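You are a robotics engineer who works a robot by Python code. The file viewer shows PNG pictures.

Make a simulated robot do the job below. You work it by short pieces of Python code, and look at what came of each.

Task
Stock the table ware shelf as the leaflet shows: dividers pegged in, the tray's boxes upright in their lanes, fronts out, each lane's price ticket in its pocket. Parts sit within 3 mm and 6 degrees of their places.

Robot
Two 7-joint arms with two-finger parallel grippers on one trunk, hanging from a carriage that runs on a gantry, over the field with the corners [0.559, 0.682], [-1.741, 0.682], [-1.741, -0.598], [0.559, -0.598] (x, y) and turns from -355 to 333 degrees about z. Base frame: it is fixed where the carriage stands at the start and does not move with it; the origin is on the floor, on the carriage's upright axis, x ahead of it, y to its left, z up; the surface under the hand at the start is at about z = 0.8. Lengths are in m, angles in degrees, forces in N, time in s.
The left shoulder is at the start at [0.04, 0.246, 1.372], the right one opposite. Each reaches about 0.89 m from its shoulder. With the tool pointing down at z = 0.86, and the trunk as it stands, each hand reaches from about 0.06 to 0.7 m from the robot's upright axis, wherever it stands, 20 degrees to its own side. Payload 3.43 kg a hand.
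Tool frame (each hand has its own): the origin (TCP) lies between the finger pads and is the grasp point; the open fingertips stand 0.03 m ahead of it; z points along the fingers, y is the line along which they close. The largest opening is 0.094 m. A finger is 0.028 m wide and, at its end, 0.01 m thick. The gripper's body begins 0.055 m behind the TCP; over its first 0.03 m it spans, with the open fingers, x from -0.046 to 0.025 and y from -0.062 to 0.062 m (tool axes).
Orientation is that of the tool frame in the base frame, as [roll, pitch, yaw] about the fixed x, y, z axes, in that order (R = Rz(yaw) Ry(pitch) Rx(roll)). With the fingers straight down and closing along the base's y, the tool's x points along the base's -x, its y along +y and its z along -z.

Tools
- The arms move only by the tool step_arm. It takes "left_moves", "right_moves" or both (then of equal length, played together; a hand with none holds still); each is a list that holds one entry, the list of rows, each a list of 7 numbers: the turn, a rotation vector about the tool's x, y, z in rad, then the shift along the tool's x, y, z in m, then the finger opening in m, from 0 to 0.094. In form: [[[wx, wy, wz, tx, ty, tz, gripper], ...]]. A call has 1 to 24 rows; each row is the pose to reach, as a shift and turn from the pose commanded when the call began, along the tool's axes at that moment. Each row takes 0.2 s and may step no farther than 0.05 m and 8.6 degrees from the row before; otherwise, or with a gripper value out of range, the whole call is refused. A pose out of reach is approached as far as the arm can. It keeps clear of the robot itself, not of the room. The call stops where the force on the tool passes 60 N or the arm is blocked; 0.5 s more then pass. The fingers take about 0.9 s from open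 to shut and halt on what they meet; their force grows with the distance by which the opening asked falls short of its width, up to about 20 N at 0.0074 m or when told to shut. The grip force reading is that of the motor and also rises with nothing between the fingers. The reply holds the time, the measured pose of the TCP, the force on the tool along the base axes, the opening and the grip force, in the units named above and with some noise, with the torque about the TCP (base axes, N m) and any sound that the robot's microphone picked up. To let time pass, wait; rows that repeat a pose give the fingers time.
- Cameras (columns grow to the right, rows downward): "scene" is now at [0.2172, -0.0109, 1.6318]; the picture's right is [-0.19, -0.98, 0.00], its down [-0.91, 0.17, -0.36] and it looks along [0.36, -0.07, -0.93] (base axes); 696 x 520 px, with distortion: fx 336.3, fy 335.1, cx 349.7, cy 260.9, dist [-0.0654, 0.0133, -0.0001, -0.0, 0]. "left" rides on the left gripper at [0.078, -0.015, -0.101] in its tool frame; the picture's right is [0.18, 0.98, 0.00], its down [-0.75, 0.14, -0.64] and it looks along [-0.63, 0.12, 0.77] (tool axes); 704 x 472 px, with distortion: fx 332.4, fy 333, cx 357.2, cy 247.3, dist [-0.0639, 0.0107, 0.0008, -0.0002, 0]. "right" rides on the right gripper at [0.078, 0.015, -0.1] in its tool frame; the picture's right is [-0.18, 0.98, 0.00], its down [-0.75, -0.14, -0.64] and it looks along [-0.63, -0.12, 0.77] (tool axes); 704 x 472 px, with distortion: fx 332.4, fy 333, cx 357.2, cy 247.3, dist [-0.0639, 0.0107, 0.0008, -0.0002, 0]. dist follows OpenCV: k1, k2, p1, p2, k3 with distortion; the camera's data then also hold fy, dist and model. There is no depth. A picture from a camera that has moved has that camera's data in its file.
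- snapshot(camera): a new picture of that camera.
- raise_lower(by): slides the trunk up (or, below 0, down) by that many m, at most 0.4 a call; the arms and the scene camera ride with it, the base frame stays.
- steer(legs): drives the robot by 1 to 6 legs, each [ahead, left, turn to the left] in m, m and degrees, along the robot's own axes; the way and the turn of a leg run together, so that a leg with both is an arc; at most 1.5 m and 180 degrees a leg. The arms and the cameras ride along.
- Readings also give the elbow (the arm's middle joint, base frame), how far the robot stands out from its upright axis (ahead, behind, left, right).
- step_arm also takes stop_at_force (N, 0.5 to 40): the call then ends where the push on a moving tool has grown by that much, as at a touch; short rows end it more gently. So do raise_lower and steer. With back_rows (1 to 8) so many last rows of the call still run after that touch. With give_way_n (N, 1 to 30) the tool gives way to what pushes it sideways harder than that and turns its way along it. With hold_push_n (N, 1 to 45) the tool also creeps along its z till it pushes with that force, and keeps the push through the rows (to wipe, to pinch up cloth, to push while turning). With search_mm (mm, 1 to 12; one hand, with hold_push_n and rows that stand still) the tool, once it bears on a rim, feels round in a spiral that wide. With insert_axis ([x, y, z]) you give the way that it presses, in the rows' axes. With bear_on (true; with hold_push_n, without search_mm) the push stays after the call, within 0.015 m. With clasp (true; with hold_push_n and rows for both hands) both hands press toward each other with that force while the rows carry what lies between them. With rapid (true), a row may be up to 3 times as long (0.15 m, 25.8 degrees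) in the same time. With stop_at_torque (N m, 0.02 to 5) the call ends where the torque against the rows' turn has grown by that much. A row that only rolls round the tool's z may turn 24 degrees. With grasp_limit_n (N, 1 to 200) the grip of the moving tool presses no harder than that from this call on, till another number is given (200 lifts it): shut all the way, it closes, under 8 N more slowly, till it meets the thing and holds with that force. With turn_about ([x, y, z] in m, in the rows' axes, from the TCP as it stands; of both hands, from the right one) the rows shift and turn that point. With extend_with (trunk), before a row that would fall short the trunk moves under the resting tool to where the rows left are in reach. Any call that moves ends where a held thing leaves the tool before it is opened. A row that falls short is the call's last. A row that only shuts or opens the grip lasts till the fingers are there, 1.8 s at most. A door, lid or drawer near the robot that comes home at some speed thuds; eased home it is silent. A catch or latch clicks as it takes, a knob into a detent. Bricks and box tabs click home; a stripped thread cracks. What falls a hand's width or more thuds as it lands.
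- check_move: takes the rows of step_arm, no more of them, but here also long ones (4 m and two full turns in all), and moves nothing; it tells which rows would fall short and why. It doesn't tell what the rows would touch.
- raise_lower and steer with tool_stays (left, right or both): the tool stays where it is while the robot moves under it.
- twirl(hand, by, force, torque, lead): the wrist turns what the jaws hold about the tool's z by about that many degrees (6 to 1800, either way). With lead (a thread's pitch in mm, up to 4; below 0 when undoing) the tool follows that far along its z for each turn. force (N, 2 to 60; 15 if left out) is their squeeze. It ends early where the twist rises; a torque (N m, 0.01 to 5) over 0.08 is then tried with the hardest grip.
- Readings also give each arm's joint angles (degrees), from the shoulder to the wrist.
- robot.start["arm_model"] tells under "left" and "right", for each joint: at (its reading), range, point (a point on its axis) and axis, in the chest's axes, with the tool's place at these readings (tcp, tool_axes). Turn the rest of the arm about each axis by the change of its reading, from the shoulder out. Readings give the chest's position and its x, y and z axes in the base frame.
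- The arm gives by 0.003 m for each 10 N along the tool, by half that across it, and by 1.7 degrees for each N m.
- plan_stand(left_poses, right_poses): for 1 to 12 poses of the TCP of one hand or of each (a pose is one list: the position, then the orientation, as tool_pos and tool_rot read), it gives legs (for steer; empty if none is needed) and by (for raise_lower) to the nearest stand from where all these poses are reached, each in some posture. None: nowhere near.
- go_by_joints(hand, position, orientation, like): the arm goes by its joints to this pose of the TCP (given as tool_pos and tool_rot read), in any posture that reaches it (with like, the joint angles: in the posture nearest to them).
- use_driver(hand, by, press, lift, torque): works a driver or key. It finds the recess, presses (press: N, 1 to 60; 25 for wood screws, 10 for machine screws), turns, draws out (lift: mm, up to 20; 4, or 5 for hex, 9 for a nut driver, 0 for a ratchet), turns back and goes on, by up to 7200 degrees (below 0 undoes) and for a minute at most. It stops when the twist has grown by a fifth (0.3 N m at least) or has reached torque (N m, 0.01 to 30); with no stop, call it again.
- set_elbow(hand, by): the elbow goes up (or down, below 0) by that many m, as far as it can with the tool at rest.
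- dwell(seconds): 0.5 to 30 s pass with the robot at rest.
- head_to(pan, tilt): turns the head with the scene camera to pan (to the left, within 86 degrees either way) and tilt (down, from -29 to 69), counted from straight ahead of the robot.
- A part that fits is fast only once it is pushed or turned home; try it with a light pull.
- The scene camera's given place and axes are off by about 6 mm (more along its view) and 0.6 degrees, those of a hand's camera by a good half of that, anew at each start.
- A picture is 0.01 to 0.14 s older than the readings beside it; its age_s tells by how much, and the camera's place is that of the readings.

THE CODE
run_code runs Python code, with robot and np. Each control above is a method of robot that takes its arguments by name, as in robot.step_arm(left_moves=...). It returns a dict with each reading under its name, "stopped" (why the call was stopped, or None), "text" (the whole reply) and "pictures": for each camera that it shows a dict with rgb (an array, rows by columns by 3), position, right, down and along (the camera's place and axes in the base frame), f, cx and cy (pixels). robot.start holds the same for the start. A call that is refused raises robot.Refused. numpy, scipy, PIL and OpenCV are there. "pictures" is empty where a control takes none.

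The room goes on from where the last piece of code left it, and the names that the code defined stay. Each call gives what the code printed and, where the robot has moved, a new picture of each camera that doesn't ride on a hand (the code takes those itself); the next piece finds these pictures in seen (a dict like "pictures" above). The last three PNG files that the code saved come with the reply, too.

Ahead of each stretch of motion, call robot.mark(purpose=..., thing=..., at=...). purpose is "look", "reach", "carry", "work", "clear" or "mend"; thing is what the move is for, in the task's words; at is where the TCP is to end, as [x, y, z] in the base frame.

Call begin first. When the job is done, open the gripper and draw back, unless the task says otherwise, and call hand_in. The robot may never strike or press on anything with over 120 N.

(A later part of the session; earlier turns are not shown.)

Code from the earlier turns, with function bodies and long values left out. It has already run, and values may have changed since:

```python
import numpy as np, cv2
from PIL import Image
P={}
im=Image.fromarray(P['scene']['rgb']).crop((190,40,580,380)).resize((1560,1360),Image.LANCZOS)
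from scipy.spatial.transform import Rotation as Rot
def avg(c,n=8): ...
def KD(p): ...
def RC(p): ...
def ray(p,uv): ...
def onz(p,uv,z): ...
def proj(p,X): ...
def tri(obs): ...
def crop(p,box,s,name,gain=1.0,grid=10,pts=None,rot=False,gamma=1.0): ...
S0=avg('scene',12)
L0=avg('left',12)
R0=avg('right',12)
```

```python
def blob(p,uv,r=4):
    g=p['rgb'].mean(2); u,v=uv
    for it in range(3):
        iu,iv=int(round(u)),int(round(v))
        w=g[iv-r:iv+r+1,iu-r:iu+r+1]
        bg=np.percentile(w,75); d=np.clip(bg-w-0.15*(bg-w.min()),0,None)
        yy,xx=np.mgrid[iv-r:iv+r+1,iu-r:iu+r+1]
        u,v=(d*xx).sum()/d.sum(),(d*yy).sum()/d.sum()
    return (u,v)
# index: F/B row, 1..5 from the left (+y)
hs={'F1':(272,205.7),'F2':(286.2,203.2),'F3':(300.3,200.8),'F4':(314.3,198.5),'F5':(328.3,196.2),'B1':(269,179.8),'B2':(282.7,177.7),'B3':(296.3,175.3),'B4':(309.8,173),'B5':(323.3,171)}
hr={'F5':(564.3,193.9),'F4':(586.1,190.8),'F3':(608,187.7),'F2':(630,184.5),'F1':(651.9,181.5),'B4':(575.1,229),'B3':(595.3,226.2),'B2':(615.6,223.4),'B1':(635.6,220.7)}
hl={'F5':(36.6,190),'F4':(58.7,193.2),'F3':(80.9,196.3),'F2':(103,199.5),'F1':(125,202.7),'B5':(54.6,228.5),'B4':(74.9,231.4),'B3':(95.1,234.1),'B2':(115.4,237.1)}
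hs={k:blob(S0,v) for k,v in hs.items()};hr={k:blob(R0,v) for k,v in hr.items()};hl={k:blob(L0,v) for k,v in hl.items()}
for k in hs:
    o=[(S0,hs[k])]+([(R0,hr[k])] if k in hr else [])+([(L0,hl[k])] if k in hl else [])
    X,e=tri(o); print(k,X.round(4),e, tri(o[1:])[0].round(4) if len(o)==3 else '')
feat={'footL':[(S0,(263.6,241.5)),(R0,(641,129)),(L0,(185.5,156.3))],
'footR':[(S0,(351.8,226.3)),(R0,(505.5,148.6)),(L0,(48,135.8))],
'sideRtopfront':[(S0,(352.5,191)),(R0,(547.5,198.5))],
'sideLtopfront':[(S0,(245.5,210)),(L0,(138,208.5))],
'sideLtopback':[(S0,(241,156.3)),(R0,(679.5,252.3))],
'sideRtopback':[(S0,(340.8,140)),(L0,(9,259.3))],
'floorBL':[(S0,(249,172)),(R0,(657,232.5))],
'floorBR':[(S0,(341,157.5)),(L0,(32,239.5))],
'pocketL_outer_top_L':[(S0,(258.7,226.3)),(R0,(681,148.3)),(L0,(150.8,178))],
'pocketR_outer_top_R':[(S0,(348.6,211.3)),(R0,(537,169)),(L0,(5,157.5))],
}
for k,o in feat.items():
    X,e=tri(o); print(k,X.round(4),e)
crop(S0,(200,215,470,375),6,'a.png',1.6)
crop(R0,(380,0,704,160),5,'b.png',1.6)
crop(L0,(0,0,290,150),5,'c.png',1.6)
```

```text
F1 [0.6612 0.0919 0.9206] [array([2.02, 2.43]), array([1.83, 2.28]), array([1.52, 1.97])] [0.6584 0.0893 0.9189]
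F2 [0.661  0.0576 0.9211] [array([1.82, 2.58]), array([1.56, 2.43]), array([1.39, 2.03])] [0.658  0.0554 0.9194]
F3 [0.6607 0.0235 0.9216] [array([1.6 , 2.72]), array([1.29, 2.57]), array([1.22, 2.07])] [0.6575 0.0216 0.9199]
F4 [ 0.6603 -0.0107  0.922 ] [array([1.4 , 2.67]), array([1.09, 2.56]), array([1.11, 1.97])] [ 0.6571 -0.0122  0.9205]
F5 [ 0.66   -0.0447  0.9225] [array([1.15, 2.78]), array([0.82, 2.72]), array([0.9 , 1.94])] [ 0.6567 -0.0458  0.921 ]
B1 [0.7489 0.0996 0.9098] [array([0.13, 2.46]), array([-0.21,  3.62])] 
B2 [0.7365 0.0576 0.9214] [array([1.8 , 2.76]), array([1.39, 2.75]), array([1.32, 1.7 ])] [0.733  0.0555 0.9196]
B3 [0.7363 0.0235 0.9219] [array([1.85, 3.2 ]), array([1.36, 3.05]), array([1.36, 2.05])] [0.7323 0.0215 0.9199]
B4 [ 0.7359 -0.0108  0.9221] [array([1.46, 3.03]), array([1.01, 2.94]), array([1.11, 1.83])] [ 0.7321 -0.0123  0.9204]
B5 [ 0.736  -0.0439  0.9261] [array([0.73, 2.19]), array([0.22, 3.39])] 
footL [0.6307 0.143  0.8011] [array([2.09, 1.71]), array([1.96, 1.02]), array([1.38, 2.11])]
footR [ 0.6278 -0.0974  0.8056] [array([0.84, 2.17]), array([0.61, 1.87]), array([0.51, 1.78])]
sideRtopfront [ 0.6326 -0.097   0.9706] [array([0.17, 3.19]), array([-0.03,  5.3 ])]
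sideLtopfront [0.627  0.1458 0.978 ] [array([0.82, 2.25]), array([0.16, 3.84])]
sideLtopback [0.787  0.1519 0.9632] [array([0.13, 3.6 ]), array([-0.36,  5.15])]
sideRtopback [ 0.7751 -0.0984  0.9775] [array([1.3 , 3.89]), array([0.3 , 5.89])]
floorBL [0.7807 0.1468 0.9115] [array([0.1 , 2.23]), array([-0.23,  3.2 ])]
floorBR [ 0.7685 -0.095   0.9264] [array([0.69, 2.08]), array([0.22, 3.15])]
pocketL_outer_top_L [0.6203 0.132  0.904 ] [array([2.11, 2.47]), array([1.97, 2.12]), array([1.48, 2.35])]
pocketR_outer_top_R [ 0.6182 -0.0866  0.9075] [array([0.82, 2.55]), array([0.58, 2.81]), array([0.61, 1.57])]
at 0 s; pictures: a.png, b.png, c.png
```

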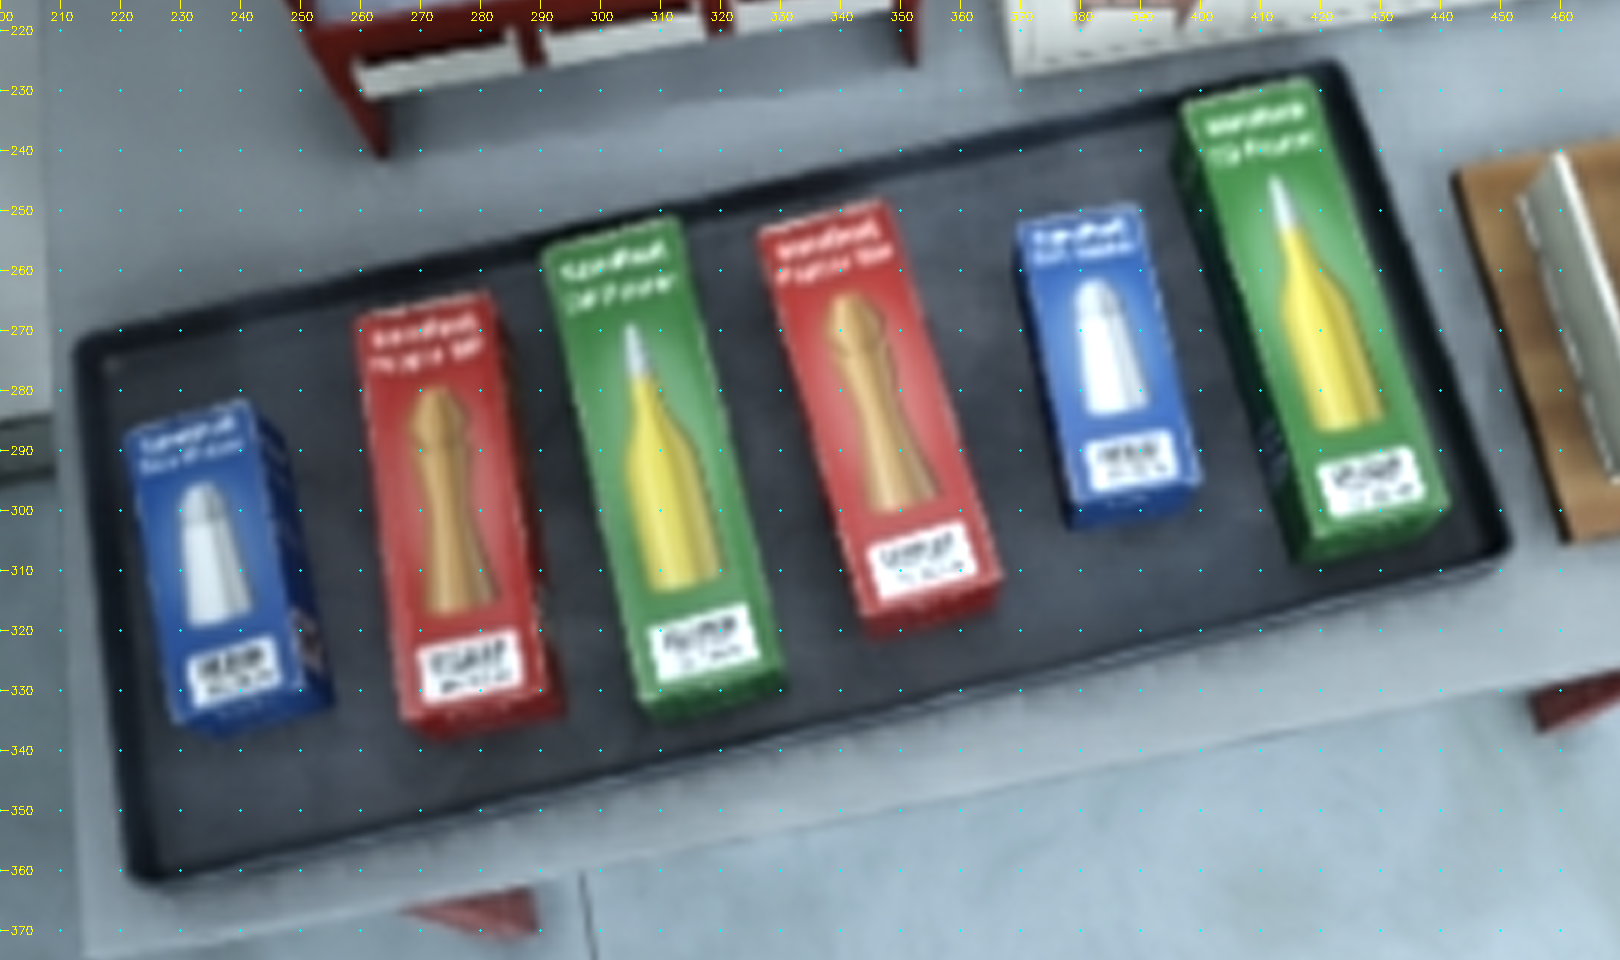

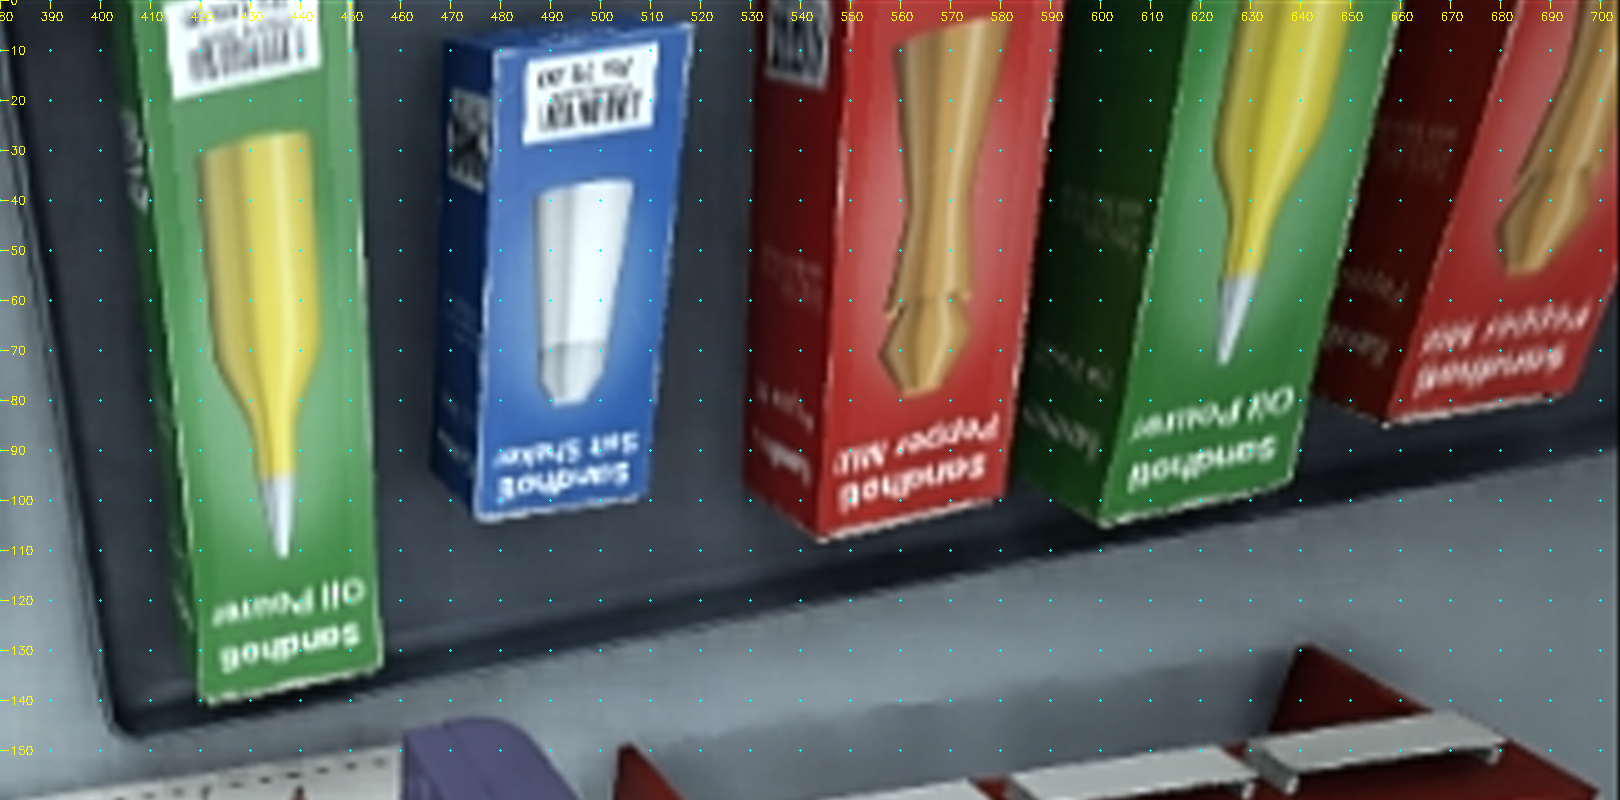

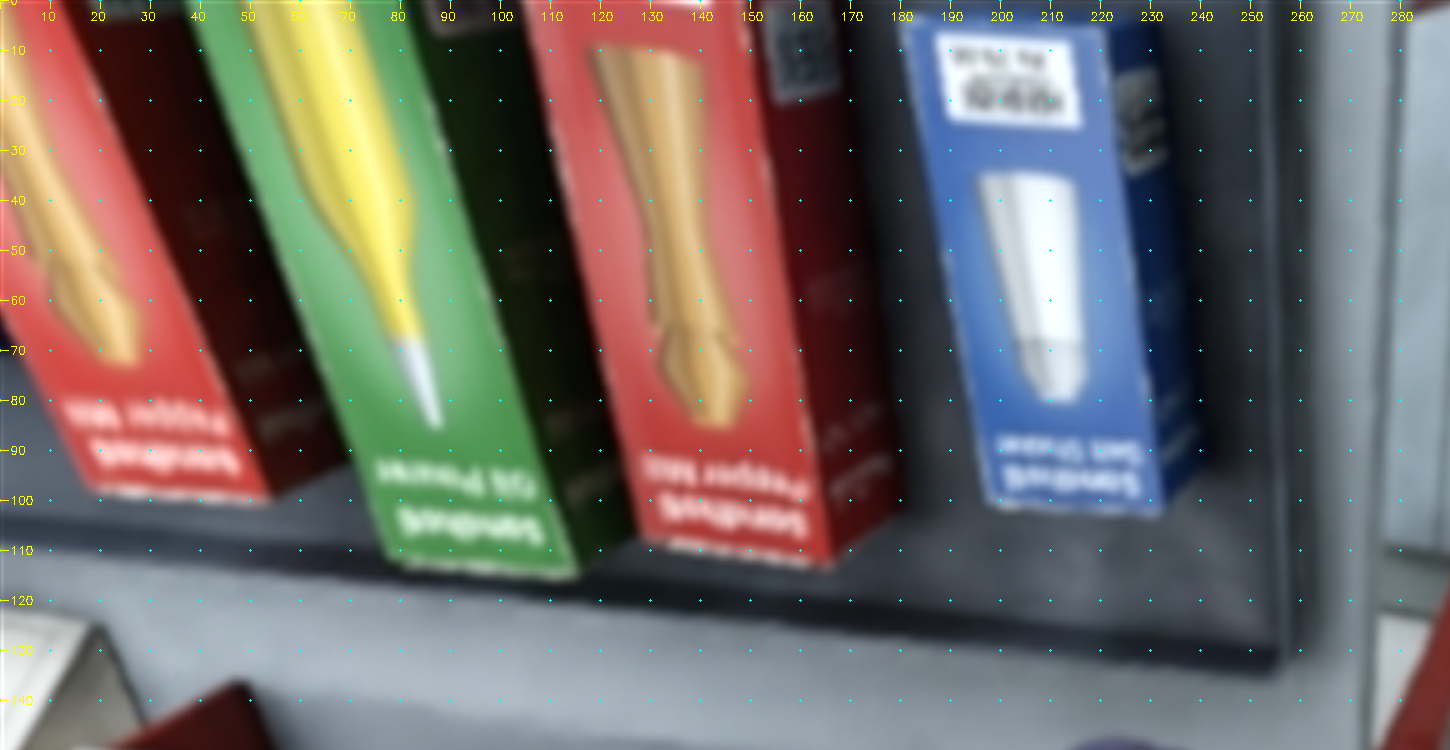

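```python
crop(S0,(430,215,560,320),11,'a.png',1.5)
crop(R0,(195,0,385,150),8,'b.png',1.4)
crop(S0,(195,40,355,170),8,'c.png',1.6)
```

```text
at 0 s; pictures: a.png, b.png, c.png
```

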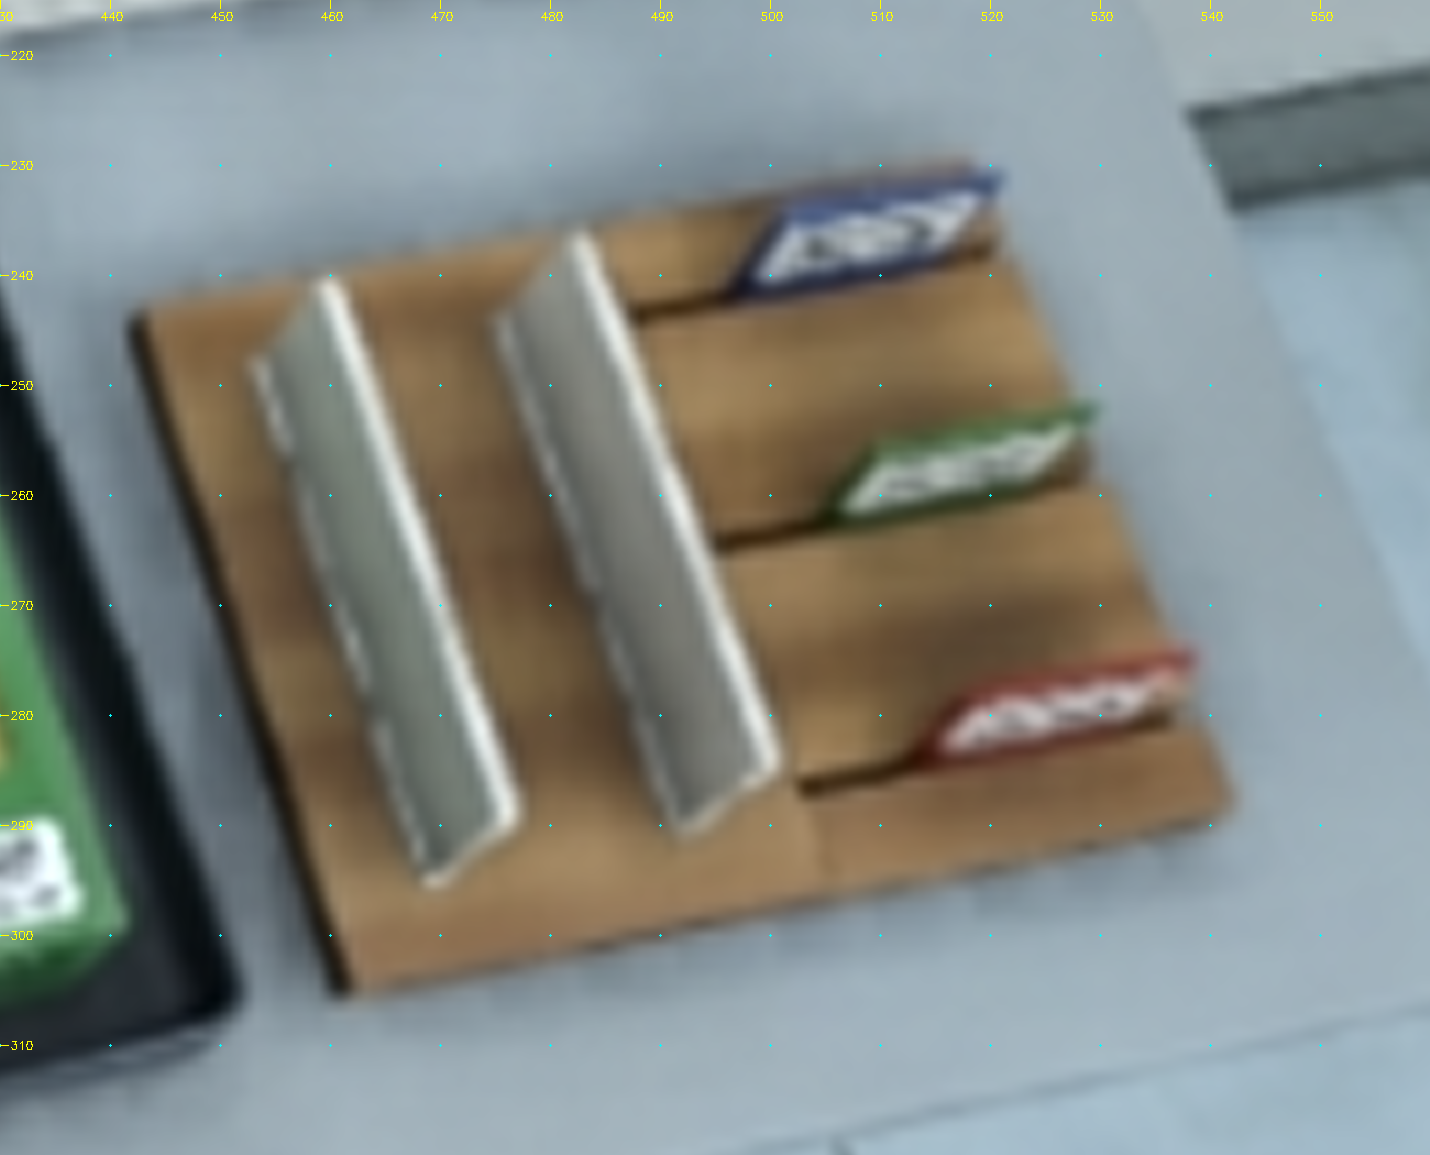

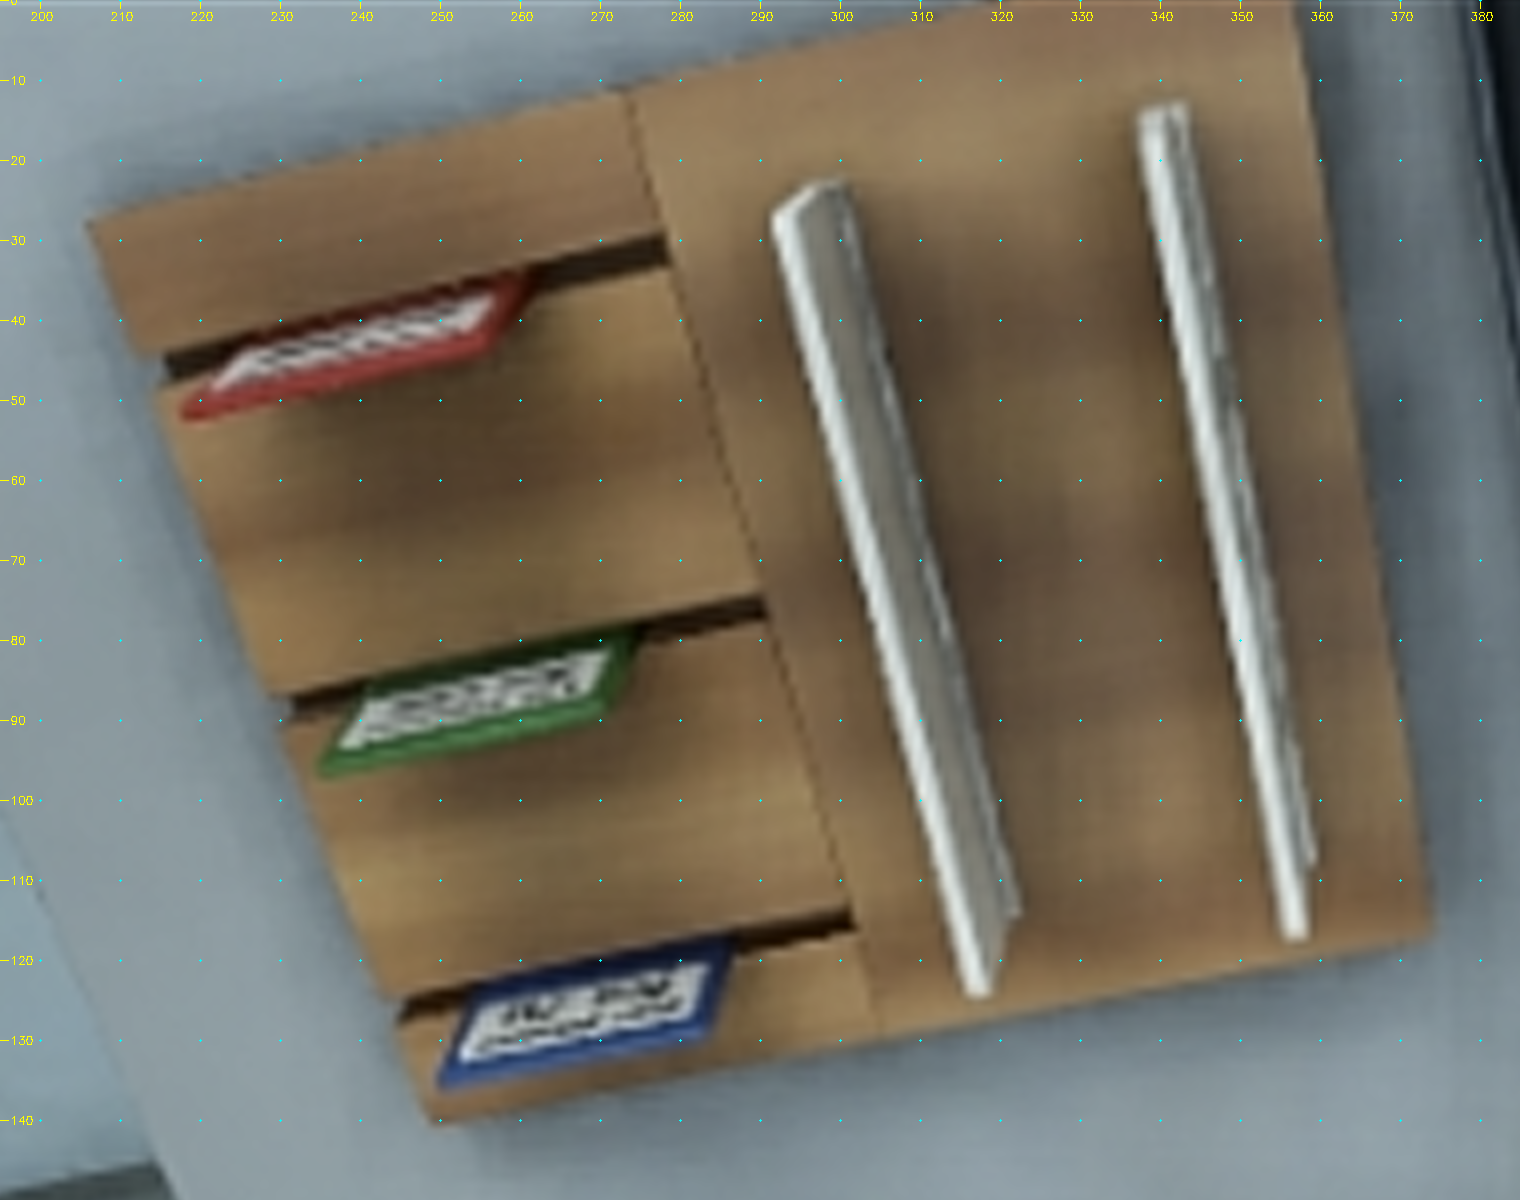

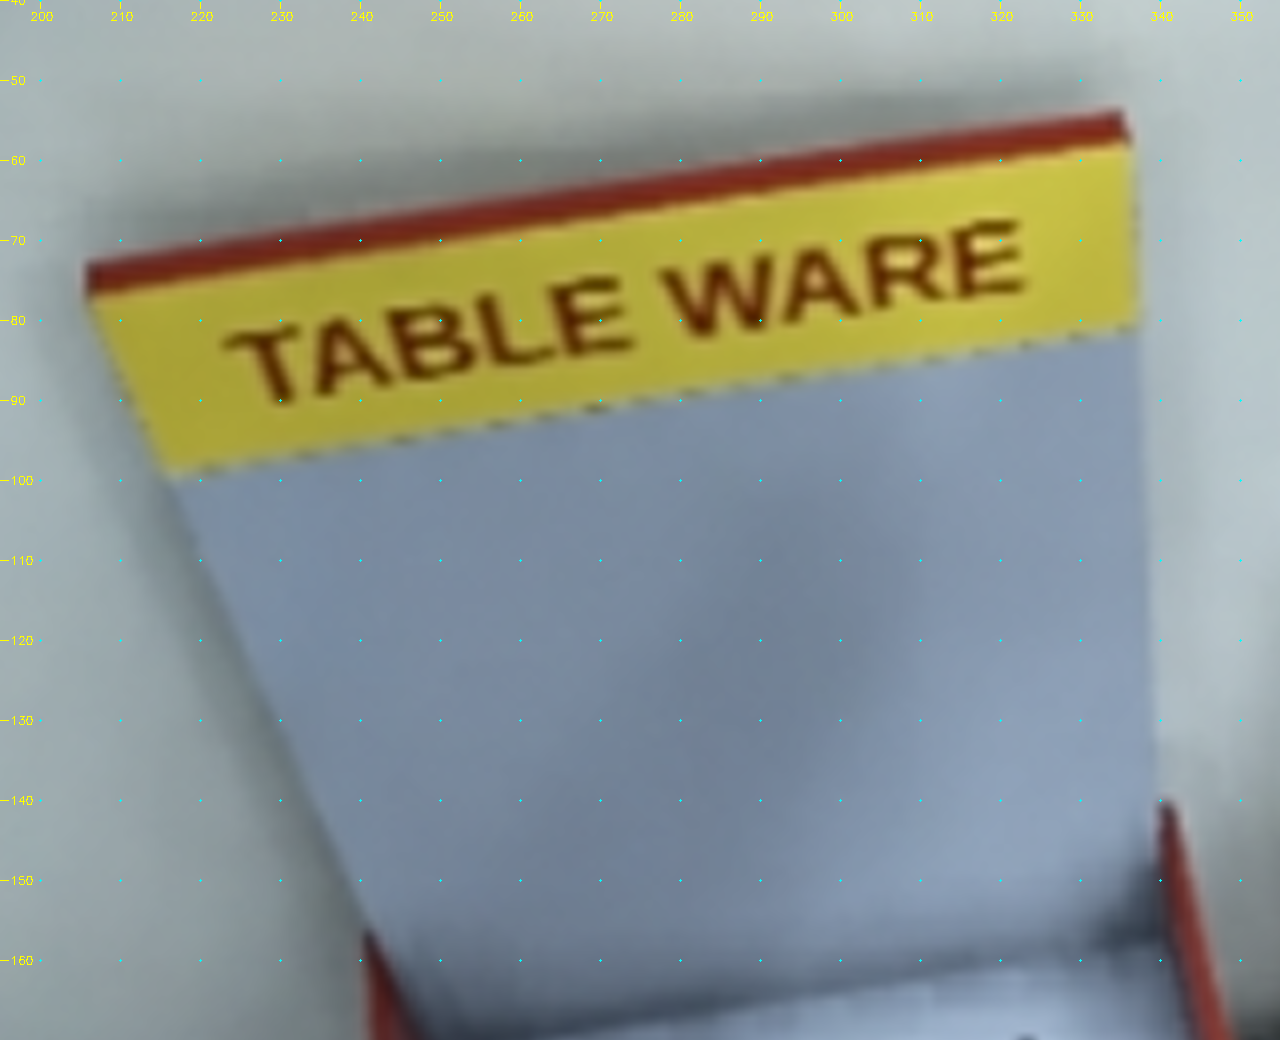

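```python
from scipy.optimize import least_squares
V={'S0':(S0,'scene'),'R0':(R0,'right'),'L0':(L0,'left')}
OBS={}  # name -> list of (view,uv,sigma)
def add(name,view,uv,s=0.6): 
    OBS.setdefault(name,[]); OBS[name]=[o for o in OBS[name] if o[0]!=view]+[(view,tuple(uv),s)]
for d,v in((hs,'S0'),(hr,'R0'),(hl,'L0')):
    for k,uv in d.items(): add(k,v,uv,0.2)
nm={id(S0):'S0',id(R0):'R0',id(L0):'L0'}
for k,o in feat.items():
    for p,uv in o: add(k,nm[id(p)],uv,0.8)
pts={
'D1far':{'S0':(459.7,240.3),'R0':(357,117.5)},'D1near':{'S0':(476.4,289),'R0':(339,14.5)},
'D2far':{'S0':(482.4,236),'R0':(317.3,124.5)},'D2near':{'S0':(499.9,284.7),'R0':(293,27)},
'brdFL':{'S0':(443.3,243.3),'R0':(374.3,116.6)},'brdFR':{'S0':(518.2,229),'R0':(248.8,140.7)},'brdNR':{'S0':(542.3,288.8),'R0':(205.7,27.7)},
'tbL':{'S0':(501.7,233.8),'R0':(283.3,129.2)},'tbR':{'S0':(521.3,230.6),'R0':(249.3,135.6)},
'tgL':{'S0':(510,255.3),'R0':(269.8,89.2)},'tgR':{'S0':(530,251.8),'R0':(234.3,96.8)},
'trL':{'S0':(518,277.8),'R0':(255.3,43.3)},'trR':{'S0':(538.8,274.3),'R0':(217.3,51.8)},
# boxes 1..6 from the left; T=top(far) B=bottom(near), L/R
'b1TL':{'S0':(220.5,286.3),'L0':(232.3,103)},'b1TR':{'S0':(241.3,281.7),'L0':(197.3,100.8)},'b1BL':{'S0':(228.7,335.5),'L0':(221,5.5)},'b1BR':{'S0':(250.5,330.8),'L0':(180.3,4.5)},
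'b2TL':{'S0':(258.8,267.3),'L0':(166.5,113.5),'R0':(694,78)},'b2TR':{'S0':(281.5,263.3),'L0':(128.5,109),'R0':(657,85)},
'b3TL':{'S0':(290.3,255.7),'L0':(115.8,115.7),'R0':(638,97)},'b3TR':{'S0':(313,250.7),'L0':(78,113),'R0':(600,105.3)},
'b4TL':{'S0':(326,253),'L0':(54.5,100.5),'R0':(581,99.3)},'b4TR':{'S0':(347.6,247.8),'L0':(17.5,98),'R0':(544,108.3)},
'b5TL':{'S0':(369.3,251.7),'R0':(509,99.5)},'b5TR':{'S0':(389.5,248.8),'R0':(475,104.3)},'b5BL':{'S0':(378.5,299.3),'R0':(518.5,5)},'b5BR':{'S0':(400,295.8),'R0':(479,10.3)},
'b6TL':{'S0':(396.8,231.7),'R0':(456.5,133.5)},'b6TR':{'S0':(419,227.3),'R0':(419.8,140.7)},
}
for k,d in pts.items():
    for v,uv in d.items(): add(k,v,uv,0.6)
CAL={c:np.zeros(6) for c in('scene','left','right')}
PRI={'scene':np.r_[[0.006]*3,0.004,0.004,0.007],'left':np.r_[[0.004]*3,0.002,0.002,0.004],'right':np.r_[[0.004]*3,0.002,0.002,0.004]}
def corr(p,c,cal=None,extra=None):
    d=(CAL if cal is None else cal)[c]
    if extra is not None: d=d+extra
    R=RC(p); q=dict(p)
    q['position']=np.array(p['position'])+R.T@d[3:]
    R2=Rot.from_rotvec(d[:3]).as_matrix().T@R
    q['right'],q['down'],q['along']=R2
    return q
def fproj(q,X):
    R=np.array([q['right'],q['down'],q['along']]);Xc=(X-q['position'])@R.T
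    x=Xc[:,0]/Xc[:,2];y=Xc[:,1]/Xc[:,2];k1,k2,p1,p2,k3=q['dist'];r2=x*x+y*y;f=1+k1*r2+k2*r2*r2
    return np.c_[(x*f+2*p1*x*y+p2*(r2+2*x*x))*q['f']+q['cx'],(y*f+p1*(r2+2*y*y)+2*p2*x*y)*q['fy']+q['cy']]
CONS=[]
VX={}
VS={}
def BA(show=True,only=None):
    global PT,COV
    names=[k for k,o in OBS.items() if len(o)>=2]
    views=list(V); cams=['scene','left','right']
    X0=np.array([tri([(corr(V[v][0],V[v][1]),uv) for v,uv,s in OBS[k]])[0] for k in names])
    byv={v:[(i,uv,s) for i,k in enumerate(names) for vv,uv,s in OBS[k] if vv==v] for v in views}
    nv=len(views)
    def unpack(x):
        cal={c:x[6*i:6*i+6] for i,c in enumerate(cams)}
        ex={v:x[18+6*i:24+6*i] for i,v in enumerate(views)}
        return cal,ex,x[18+6*nv:].reshape(-1,3)
    def res(x):
        cal,ex,X=unpack(x); r=[cal[c]/PRI[c] for c in cams]+[ex[v]/VS.get(v,np.r_[[0.0008]*3,[0.0003]*3]) for v in views]
        for v in views:
            if not byv[v]: continue
            q=corr(V[v][0],V[v][1],cal,ex[v]); idx=[b[0] for b in byv[v]]
            r.append(((fproj(q,X[idx])-np.array([b[1] for b in byv[v]]))/np.array([b[2] for b in byv[v]])[:,None]).ravel())
        D=dict(zip(names,X))
        for f in CONS: r.append(np.atleast_1d(f(D)))
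        return np.concatenate(r)
    x0=np.r_[np.concatenate([CAL[c] for c in cams]),np.zeros(6*nv),X0.ravel()]
    s=least_squares(res,x0,x_scale=0.001,loss='soft_l1',f_scale=2.0)
    cal,ex,X=unpack(s.x); CAL.update(cal); VX.update(ex); PT=dict(zip(names,X))
    C=np.linalg.inv(s.jac.T@s.jac); sd=np.sqrt(np.diag(C))
    print('cost',round(2*s.cost,1),'dof',len(s.fun)-len(s.x))
    for i,c in enumerate(cams): print(c,np.degrees(cal[c][:3]).round(2),(cal[c][3:]*1000).round(1),'+-',np.degrees(sd[6*i:6*i+3]).round(2),(sd[6*i+3:6*i+6]*1000).round(1))
    if show:
        for i,k in enumerate(names):
            if only and not any(k.startswith(o) for o in only): continue
            e=max(np.abs(fproj(cv_(v),PT[k][None])[0]-uv).max() for v,uv,s_ in OBS[k])
            print(k,PT[k].round(4),(sd[18+6*nv+3*i:21+6*nv+3*i]*1000).round(1),'e%.1f'%e)
def cv_(v): return corr(V[v][0],V[v][1],None,VX.get(v))
H=[a+str(i) for a in'FB' for i in range(1,6)]
def level(ks,s=0.0003):
    return lambda D:np.array([D[k][2]-np.mean([D[j][2] for j in ks]) for k in ks])/s
CONS+= [level(H,0.0002),level(['D1far','D1near','D2far','D2near']),level(['brdFL','brdFR','brdNR']),level(['tbL','tbR','tgL','tgR','trL','trR']),
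 level(['b1TL','b1TR','b1BL','b1BR','b5TL','b5TR','b5BL','b5BR']),level(['b2TL','b2TR','b4TL','b4TR']),level(['b3TL','b3TR','b6TL','b6TR']),level(['footL','footR'],0.001)]
BA()
```

```text
cost 68.2 dof 126
scene [-0.34  0.02  0.24] [-2.3  3.4 18. ] +- [0.22 0.2  0.16] [2.7 3.  3.3]
left [-0.01  0.17  0.13] [0.  0.1 1.8] +- [0.16 0.18 0.15] [2.  1.7 3.2]
right [0.06 0.27 0.  ] [-0.7  1.  -4.7] +- [0.16 0.18 0.14] [2.  1.8 3.4]
F1 [0.6563 0.0945 0.9212] [3.4 1.8 4.1] e0.1
F2 [0.6563 0.0607 0.9212] [3.4 1.8 4.1] e0.0
F3 [0.6562 0.0269 0.9213] [3.4 1.8 4.1] e0.0
F4 [ 0.656  -0.007   0.9213] [3.4 1.8 4.1] e0.1
F5 [ 0.6559 -0.0407  0.9213] [3.4 1.9 4.1] e0.1
B1 [0.7323 0.095  0.9212] [3.8 2.  4.1] e0.2
B2 [0.7311 0.0605 0.9213] [3.8 1.9 4.1] e0.2
B3 [0.731  0.0266 0.9213] [3.8 1.9 4.1] e0.2
B4 [ 0.7309 -0.0073  0.9213] [3.8 1.9 4.1] e0.1
B5 [ 0.7308 -0.0411  0.9212] [3.8 2.  4.1] e0.1
footL [0.626  0.1451 0.8029] [3.7 2.1 5. ] e0.3
footR [ 0.6246 -0.0933  0.8033] [3.7 2.2 5. ] e0.2
sideRtopfront [ 0.6249 -0.0936  0.9709] [3.9 2.4 4.9] e1.0
sideLtopfront [0.6253 0.1456 0.9707] [3.7 2.2 4.4] e0.1
sideLtopback [0.7677 0.1452 0.9737] [4.8 3.1 4.8] e1.4
sideRtopback [ 0.7672 -0.0945  0.972 ] [4.9 3.2 4.6] e2.1
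floorBL [0.7627 0.1403 0.9237] [4.9 3.3 5.3] e0.2
floorBR [ 0.7625 -0.0913  0.9219] [4.8 3.1 5. ] e0.3
pocketL_outer_top_L [0.6154 0.1344 0.9051] [3.4 2.  4.3] e0.4
pocketR_outer_top_R [ 0.6148 -0.0823  0.9058] [3.4 2.  4.3] e0.5
D1far [ 0.504  -0.3381  0.8694] [3.3 2.8 5.2] e0.2
D1near [ 0.375  -0.337   0.8695] [2.8 2.7 5.2] e1.0
D2far [ 0.5035 -0.3973  0.8694] [3.3 3.2 5.2] e0.3
D2near [ 0.3767 -0.3963  0.8694] [2.9 3.1 5.2] e0.2
brdFL [ 0.5234 -0.3138  0.8202] [3.6 2.9 6.5] e0.3
brdFR [ 0.5239 -0.5258  0.8201] [3.8 4.6 6.5] e0.2
brdNR [ 0.356  -0.5246  0.8201] [3.1 4.4 6.5] e0.4
tbL [ 0.5041 -0.4523  0.8586] [3.5 3.8 6.1] e0.3
tbR [ 0.5034 -0.5067  0.8586] [3.6 4.3 6.1] e0.2
tgL [ 0.4449 -0.4529  0.8586] [3.2 3.7 6.1] e0.2
tgR [ 0.4445 -0.5066  0.8586] [3.2 4.2 6.1] e0.0
trL [ 0.3858 -0.4522  0.8586] [3.  3.7 6.1] e0.4
trR [ 0.3848 -0.506   0.8586] [3.  4.2 6.1] e0.2
b1TL [0.5004 0.248  0.8563] [3.  2.1 4.3] e0.8
b1TR [0.5047 0.198  0.8563] [3.  2.  4.3] e0.3
b1BL [0.3817 0.2374 0.8563] [2.7 2.  4.3] e0.3
b1BR [0.3877 0.1874 0.8563] [2.7 1.9 4.3] e1.7
b2TL [0.5292 0.1521 0.8618] [3.1 1.9 4.4] e0.7
b2TR [0.5305 0.0979 0.862 ] [3.1 1.8 4.4] e0.2
b3TL [0.5445 0.0753 0.8619] [3.1 1.8 4.4] e0.6
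b3TR [0.5482 0.0195 0.862 ] [3.1 1.8 4.4] e0.4
b4TL [ 0.535  -0.0109  0.8619] [3.1 1.8 4.4] e0.5
b4TR [ 0.5392 -0.0651  0.862 ] [3.1 1.9 4.4] e0.4
b5TL [ 0.5208 -0.1154  0.8563] [3.1 2.1 4.3] e0.4
b5TR [ 0.5194 -0.1652  0.8563] [3.1 2.2 4.3] e0.2
b5BL [ 0.4027 -0.1126  0.8563] [2.8 2.  4.3] e1.0
b5BR [ 0.4008 -0.1625  0.8563] [2.8 2.1 4.3] e0.7
b6TL [ 0.5576 -0.1934  0.8619] [3.3 2.3 4.4] e0.6
b6TR [ 0.5591 -0.2501  0.8619] [3.3 2.5 4.4] e0.5
at 0 s; pictures: none, as the robot has not moved
```

```python
AM=robot.start['arm_model']
def fk(h,q):
    m=AM[h]; R=np.eye(3); t=np.zeros(3); P=[];A=[]
    for i in range(7):
        a=np.array(m['axis'][i]);a/=np.linalg.norm(a);p=np.array(m['point'][i])
        P.append(R@p+t);A.append(R@a)
        Ri=Rot.from_rotvec(a*np.radians(q[i]-m['at'][i])).as_matrix()
        t=R@(p-Ri@p)+t; R=R@Ri
    return R@np.array(m['tcp'])+t, R@np.array(m['tool_axes']).T, np.array(P)
def ik(h,p,R,chest,q0,w=0.02):
    rg=np.array(AM[h]['range']);mid=rg.mean(1);half=(rg[:,1]-rg[:,0])/2
    def f(q):
        a,b,_=fk(h,q); return np.r_[(a+chest-p)*100,Rot.from_matrix(b@R.T).as_rotvec()*20,w*((q-mid)/half)**3*5]
    s=least_squares(f,np.clip(q0,rg[:,0]+1,rg[:,1]-1),bounds=(rg[:,0],rg[:,1]))
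    return s.x,np.linalg.norm(s.fun[:3])*10,np.degrees(np.linalg.norm(s.fun[3:6])/20)
def ORI(t,far=False,yaw=0,roll=0):
    # t: fingers pitched from straight down toward +x ; far: camera on far/top side
    z=np.array([np.sin(np.radians(t)),0,-np.cos(np.radians(t))]); y=np.array([0,-1. if far else 1.,0]); x=np.cross(y,z)
    return Rot.from_euler('z',yaw,degrees=True).as_matrix()@Rot.from_euler('x',roll,degrees=True).as_matrix()@np.c_[x,y,z]
def rpy(R): return Rot.from_matrix(R).as_euler('xyz',degrees=True)
tests={'right':[('div pick',(0.44,-0.397,0.87),ORI(8)),('div place',(0.693,0.06,0.97),ORI(8)),
 ('box pick6',(0.49,-0.22,0.84),ORI(-10,1)),('box pick4',(0.48,-0.04,0.84),ORI(-10,1)),('box back',(0.73,-0.05,1.02),ORI(80,1)),('box backL',(0.73,0.1,1.02),ORI(80,1)),('box front',(0.66,-0.05,1.02),ORI(80,1)),('box out',(0.56,-0.05,1.06),ORI(80,1)),
 ('tk pick',(0.37,-0.48,0.865),ORI(50,1)),('tk pick',(0.49,-0.48,0.865),ORI(50,1)),('tk place',(0.60,0.1,0.94),ORI(50,1))],
 'left':[('box pick1',(0.48,0.22,0.84),ORI(-10,1)),('box pick3',(0.48,0.04,0.84),ORI(-10,1)),('box back',(0.73,0.03,1.02),ORI(80,1)),('box back',(0.73,-0.05,1.02),ORI(80,1)),('box front',(0.66,0.1,1.02),ORI(80,1)),('box out',(0.56,0.1,1.06),ORI(80,1))]}
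for chest in [(0.12,0,1.37),(0.1,0,1.27),(0.05,0,1.22)]:
    print(chest)
    for h in tests:
        for n,p,R in tests[h]:
            best=None
            for q7 in (-100,0,100):
                q,e,a=ik(h,np.array(p),R,np.array(chest),np.array([20,80,0,80,0,0,q7]))
                rg=np.array(AM[h]['range']);mg=np.minimum(q-rg[:,0],rg[:,1]-q).min()
                if best is None or (e+a-0.05*mg)<best[0]: best=(e+a-0.05*mg,q,e,a,mg)
            print(' ',h,n,best[1].round(0),'err %.1f %.1f margin %.0f'%best[2:],(fk(h,best[1])[2][3]+chest).round(2))
```

```text
(0.12, 0, 1.37)
  right div pick [ 22.  76. -61. 113. -50. -29. 111.] err 0.0 0.0 margin 31 [ 0.21 -0.57  1.27]
  right div place [ 38. -16. -22.  59. -38. -93.  65.] err 0.0 0.0 margin 7 [ 0.38 -0.14  1.13]
  right box pick6 [  69.   38. -111.   94.  -63.  -11.  -35.] err 0.0 0.0 margin 21 [ 0.42 -0.43  1.26]
  right box pick4 [  70.   11. -114.   84.  -63.   -7.  -16.] err 0.0 0.0 margin 21 [ 0.47 -0.28  1.24]
  right box back [  47.   20.  -97.   84.   63.  -50. -138.] err 0.0 0.0 margin 21 [ 0.4  -0.33  1.14]
  right box backL [  60.   -4. -116.   64.   51.  -69. -111.] err 0.0 0.0 margin 19 [ 0.44 -0.19  1.19]
  right box front [  23.   18.  -74.   97.   67.  -34. -166.] err 0.0 0.0 margin 6 [ 0.3  -0.32  1.07]
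  right box out [-17.   0. -44. 119.  45. -14. 160.] err 0.0 0.0 margin 12 [ 0.08 -0.23  1.04]
  right tk pick [ -11.   84.  -78.  107.   51.  -14. -108.] err 0.0 0.0 margin 33 [ 0.15 -0.58  1.3 ]
  right tk pick [   2.   80.  -69.  102.   29.  -17. -103.] err 0.0 0.0 margin 42 [ 0.17 -0.57  1.28]
  right tk place [ 53.   5. -97.  87. -17. -81. -66.] err 0.0 0.0 margin 28 [ 0.43 -0.24  1.16]
  left box pick1 [  68.   39. -110.   96.  -63.  -12.  -34.] err 0.0 0.0 margin 21 [0.42 0.44 1.26]
  left box pick3 [  70.   11. -114.   84.  -63.   -7.  -16.] err 0.0 0.0 margin 21 [0.47 0.28 1.24]
  left box back [  49.   16. -100.   82.   64.  -53. -137.] err 0.0 0.0 margin 20 [0.41 0.31 1.15]
  left box back [  61.    3. -117.   72.   57.  -68. -117.] err 0.0 0.0 margin 26 [0.45 0.24 1.19]
  left box front [  23.   26.  -74.  102.   64.  -35. -161.] err 0.0 0.0 margin 11 [0.29 0.37 1.08]
  left box out [-21.   4. -36. 124.  38. -16. 163.] err 0.0 0.0 margin 9 [0.06 0.25 1.04]
(0.1, 0, 1.27)
  right div pick [ 54.  83. -79. 123. -64. -22. 124.] err 0.0 0.0 margin 20 [ 0.2  -0.58  1.23]
  right div place [  44.  -18.  -32.   65.   22. -105.   15.] err 0.0 0.0 margin 5 [ 0.38 -0.13  1.06]
  right box pick6 [  88.   39. -119.  105.  -65.   -0.  -26.] err 0.0 0.0 margin 19 [ 0.42 -0.44  1.24]
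  right box pick4 [  88.   11. -118.   96.  -62.    5.   -6.] err 0.0 0.0 margin 22 [ 0.48 -0.29  1.24]
  right box back [  74.   23. -114.   96.   51.  -70. -117.] err 0.0 0.0 margin 33 [ 0.45 -0.35  1.17]
  right box backL [  77.    2. -112.   80.   16.  -79.  -84.] err 0.0 0.0 margin 25 [ 0.47 -0.23  1.18]
  right box front [  3.  -5. -37. 110.  43. -29. 161.] err 0.0 0.0 margin 11 [ 0.18 -0.2   0.94]
  right box out [ -6.  -4. -49. 128.  58. -27. 145.] err 0.0 0.0 margin 16 [ 0.12 -0.2   0.93]
  right tk pick [  -4.  101.  -82.  124.   49.  -17. -106.] err 0.0 0.0 margin 20 [ 0.15 -0.58  1.3 ]
  right tk pick [  3.  95. -63. 116.  22. -21. -96.] err 0.0 0.0 margin 28 [ 0.15 -0.59  1.27]
  right tk place [ 49.   6. -78.  96. -25. -89. -77.] err 0.0 0.0 margin 26 [ 0.4  -0.25  1.05]
  left box pick1 [  88.   40. -119.  107.  -65.   -1.  -25.] err 0.0 0.0 margin 19 [0.42 0.44 1.24]
  left box pick3 [  88.   11. -118.   96.  -62.    5.   -6.] err 0.0 0.0 margin 22 [0.48 0.29 1.24]
  left box back [  76.   20. -116.   95.   48.  -73. -111.] err 0.0 0.0 margin 31 [0.45 0.34 1.18]
  left box back [  78.    9. -115.   87.   28.  -78.  -93.] err 0.0 0.0 margin 32 [0.47 0.27 1.19]
  left box front [ -1.  -3. -29. 115.  34. -31. 163.] err 0.0 0.0 margin 9 [0.16 0.21 0.93]
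  left box out [ -9.   3. -43. 134.  53. -32. 149.] err 0.0 0.0 margin 10 [0.11 0.24 0.93]
(0.05, 0, 1.22)
  right div pick [ 82.  78. -98. 119. -71. -14. 128.] err 0.0 0.0 margin 13 [ 0.19 -0.57  1.2 ]
  right div place [ 70. -21.  -7.  28. -64. -93.  86.] err 0.0 0.0 margin 2 [ 0.4  -0.12  1.14]
  right box pick6 [  97.   35. -122.  100.  -66.   10.  -27.] err 0.0 0.0 margin 18 [ 0.38 -0.42  1.24]
  right box pick4 [  96.   10. -120.   92.  -63.   15.   -9.] err 0.0 0.0 margin 21 [ 0.43 -0.28  1.24]
  right box back [  73.   26.  -99.   93.   29.  -66. -108.] err 0.0 0.0 margin 48 [ 0.39 -0.36  1.12]
  right box backL [  76.    2. -101.   74.   14.  -72.  -92.] err 0.0 0.0 margin 25 [ 0.42 -0.23  1.13]
  right box front [  97.   21. -118.  107.  -30.  -79.  -35.] err 0.0 0.0 margin 29 [ 0.42 -0.34  1.24]
  right box out [ 76.  31. -91. 126. -39. -97. -50.] err 0.0 0.0 margin 18 [ 0.39 -0.39  1.15]
  right tk pick [  0. 108. -74. 129.  37. -20. -98.] err 0.0 0.0 margin 15 [ 0.1  -0.58  1.3 ]
  right tk pick [  9.  97. -55. 118.   7. -22. -89.] err 0.0 0.0 margin 26 [ 0.11 -0.59  1.24]
  right tk place [ 49.   3. -67.  92. -29. -88. -84.] err 0.0 0.0 margin 26 [ 0.36 -0.24  1.01]
  left box pick1 [  97.   36. -122.  102.  -66.    9.  -26.] err 0.0 0.0 margin 18 [0.38 0.43 1.24]
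  left box pick3 [  96.   10. -120.   92.  -63.   15.   -9.] err 0.0 0.0 margin 21 [0.43 0.28 1.24]
  left box back [  74.   23. -100.   91.   28.  -68. -106.] err 0.0 0.0 margin 46 [0.4  0.35 1.12]
  left box back [  76.   10. -102.   82.   19.  -72.  -97.] err 0.0 0.0 margin 33 [0.42 0.28 1.13]
  left box front [  80.   34. -115.  109.   51.  -72. -118.] err 0.0 0.0 margin 32 [0.38 0.41 1.15]
  left box out [  5.  -1. -40. 130.  57. -42. 144.] err 0.0 0.0 margin 14 [0.14 0.22 0.88]
at 0 s; pictures: none, as the robot has not moved
```

```python
for i in range(4):
    r=robot.snapshot(camera='right'); print(r['right_tool_pos'],r['right_tool_rot'],r['right_force'],r['pictures']['right']['position'],r['pictures']['right']['along'],r['time'])
print('room corner',onz(cv_('L0'),[(476,157)],0.0), onz(cv_('S0'),[(122,299)],0.0))
print('table corners',onz(cv_('S0'),[(207,195),(214,375),(569,304)],0.802))
print('leaflet bottom',onz(cv_('S0'),[(369,227.5),(515,204.5)],0.803))
print('counter',onz(cv_('S0'),[(173,397),(178,515)],0.85))
def onx(p,uv,x):
    d=ray(p,uv); o=np.array(p['position']); t=(x-o[0])/d[:,0]
    return o+d*t[:,None]
def ony(p,uv,y):
    d=ray(p,uv); o=np.array(p['position']); t=(y-o[1])/d[:,1]
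    return o+d*t[:,None]
print('header',onx(cv_('S0'),[(206,77),(336.3,58),(216,100),(337.5,81.3)],0.761))
from scipy.interpolate import PchipInterpolator
LAST=dict(robot.start)
def meas(h,r=None):
    r=r or LAST
    return np.array(r[h+'_tool_pos'],float),Rot.from_euler('xyz',r[h+'_tool_rot'],degrees=True).as_matrix()
CMD={h:[*meas(h),0.094] for h in('left','right')}
def path(h,wps,v=0.04,w=7.0,n=None,ease=True,hold=0):
    """wps: (pos,R,grip) ; smooth path through them; returns list of (p,R,g)"""
    p0,R0_,g0=CMD[h]; Ps=[p0];Rs=[R0_];Gs=[g0]
    for p,R,g in wps:
        Ps.append(Ps[-1] if p is None else np.array(p,float));Rs.append(Rs[-1] if R is None else R);Gs.append(Gs[-1] if g is None else g)
    ang=[np.degrees(Rot.from_matrix(Rs[i].T@Rs[i+1]).magnitude()) for i in range(len(Rs)-1)]
    d=[max(np.linalg.norm(Ps[i+1]-Ps[i])/v,ang[i]/w,1e-3) for i in range(len(Ps)-1)]
    s=np.r_[0,np.cumsum(d)]
    Q=[Rot.from_matrix(R).as_quat() for R in Rs]
    for i in range(1,len(Q)):
        if Q[i]@Q[i-1]<0:Q[i]=-Q[i]
    f=PchipInterpolator(s,np.c_[np.array(Ps),np.array(Q),Gs])
    N=n or max(2,int(np.ceil(s[-1]))+(2 if ease else 0))
    while True:
        if ease and N>=3:
            wt=np.ones(N);wt[0]=0.5;wt[-1]=0.3
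            if N>=5: wt[-2]=0.7
        else: wt=np.ones(N)
        u=np.cumsum(wt)/wt.sum()*s[-1]
        Y=f(u); out=[(y[:3],Rot.from_quat(y[3:7]).as_matrix(),float(np.clip(y[7],0,0.094))) for y in Y]
        seq=[(p0,R0_,g0)]+out
        if all(np.linalg.norm(b[0]-a[0])<0.0495 and np.degrees(Rot.from_matrix(a[1].T@b[1]).magnitude())<8.5 for a,b in zip(seq,seq[1:])): break
        N+=1
    return out+[out[-1]]*hold
def rows(h,poses):
    p0,R0_,_=CMD[h]
    return [[*map(float,Rot.from_matrix(R0_.T@R).as_rotvec()),*map(float,R0_.T@(p-p0)),float(g)] for p,R,g in poses]
def show(r,h='right'):
    p,R=meas(h,r)
    print('t',r['time'],'stop',r['stopped'],'pos',r[h+'_tool_pos'],'err mm',((p-CMD[h][0])*1000).round(1),'rot err',np.degrees(Rot.from_matrix(R@CMD[h][1].T).as_rotvec()).round(2),'F',r[h+'_force'],'T',r[h+'_ft_torque'],'gap',r[h+'_finger_gap'],r[h+'_grasp_force'],'q',r[h+'_joint angles'],'chest',r['chest position'])
def play(h,poses,text=False,**kw):
    global LAST
    for i in range(0,len(poses),24):
        ch=poses[i:i+24]
        r=robot.step_arm(**{h+'_moves':[rows(h,ch)]},**kw); LAST=r
        CMD[h]=list(ch[-1]); show(r,h)
        if text or r['stopped']: print(r['text'].split('time:')[0], '|', r['text'].split('head pan')[-1])
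        if r['stopped']: break
    return r
def go(h,wps,v=0.04,w=7.0,n=None,ease=True,hold=0,**kw): return play(h,path(h,wps,v,w,n,ease,hold),**kw)
def chk(h,wps,**kw):
    ps=path(h,wps,**kw)
    if len(ps)>24: ps=[ps[int(round(i))] for i in np.linspace(0,len(ps)-1,24)]
    print(len(ps),robot.check_move(**{h+'_moves':[rows(h,ps)]})['text'])
chk('right',[((0.43,-0.3376,1.02),ORI(8),0.06),((0.44,-0.3376,0.87),ORI(8),0.03)])
```

```text
Traceback (most recent call last):
  File "code8", line 3, in <module>
    r=robot.snapshot(camera='right'); print(r['right_tool_pos'],r['right_tool_rot'],r['right_force'],r['pictures']['right']['position'],r['pictures']['right']['along'],r['time'])
                                            ~^^^^^^^^^^^^^^^^^^
KeyError: 'right_tool_pos'
at 0 s; pictures: none, as the robot has not moved
```

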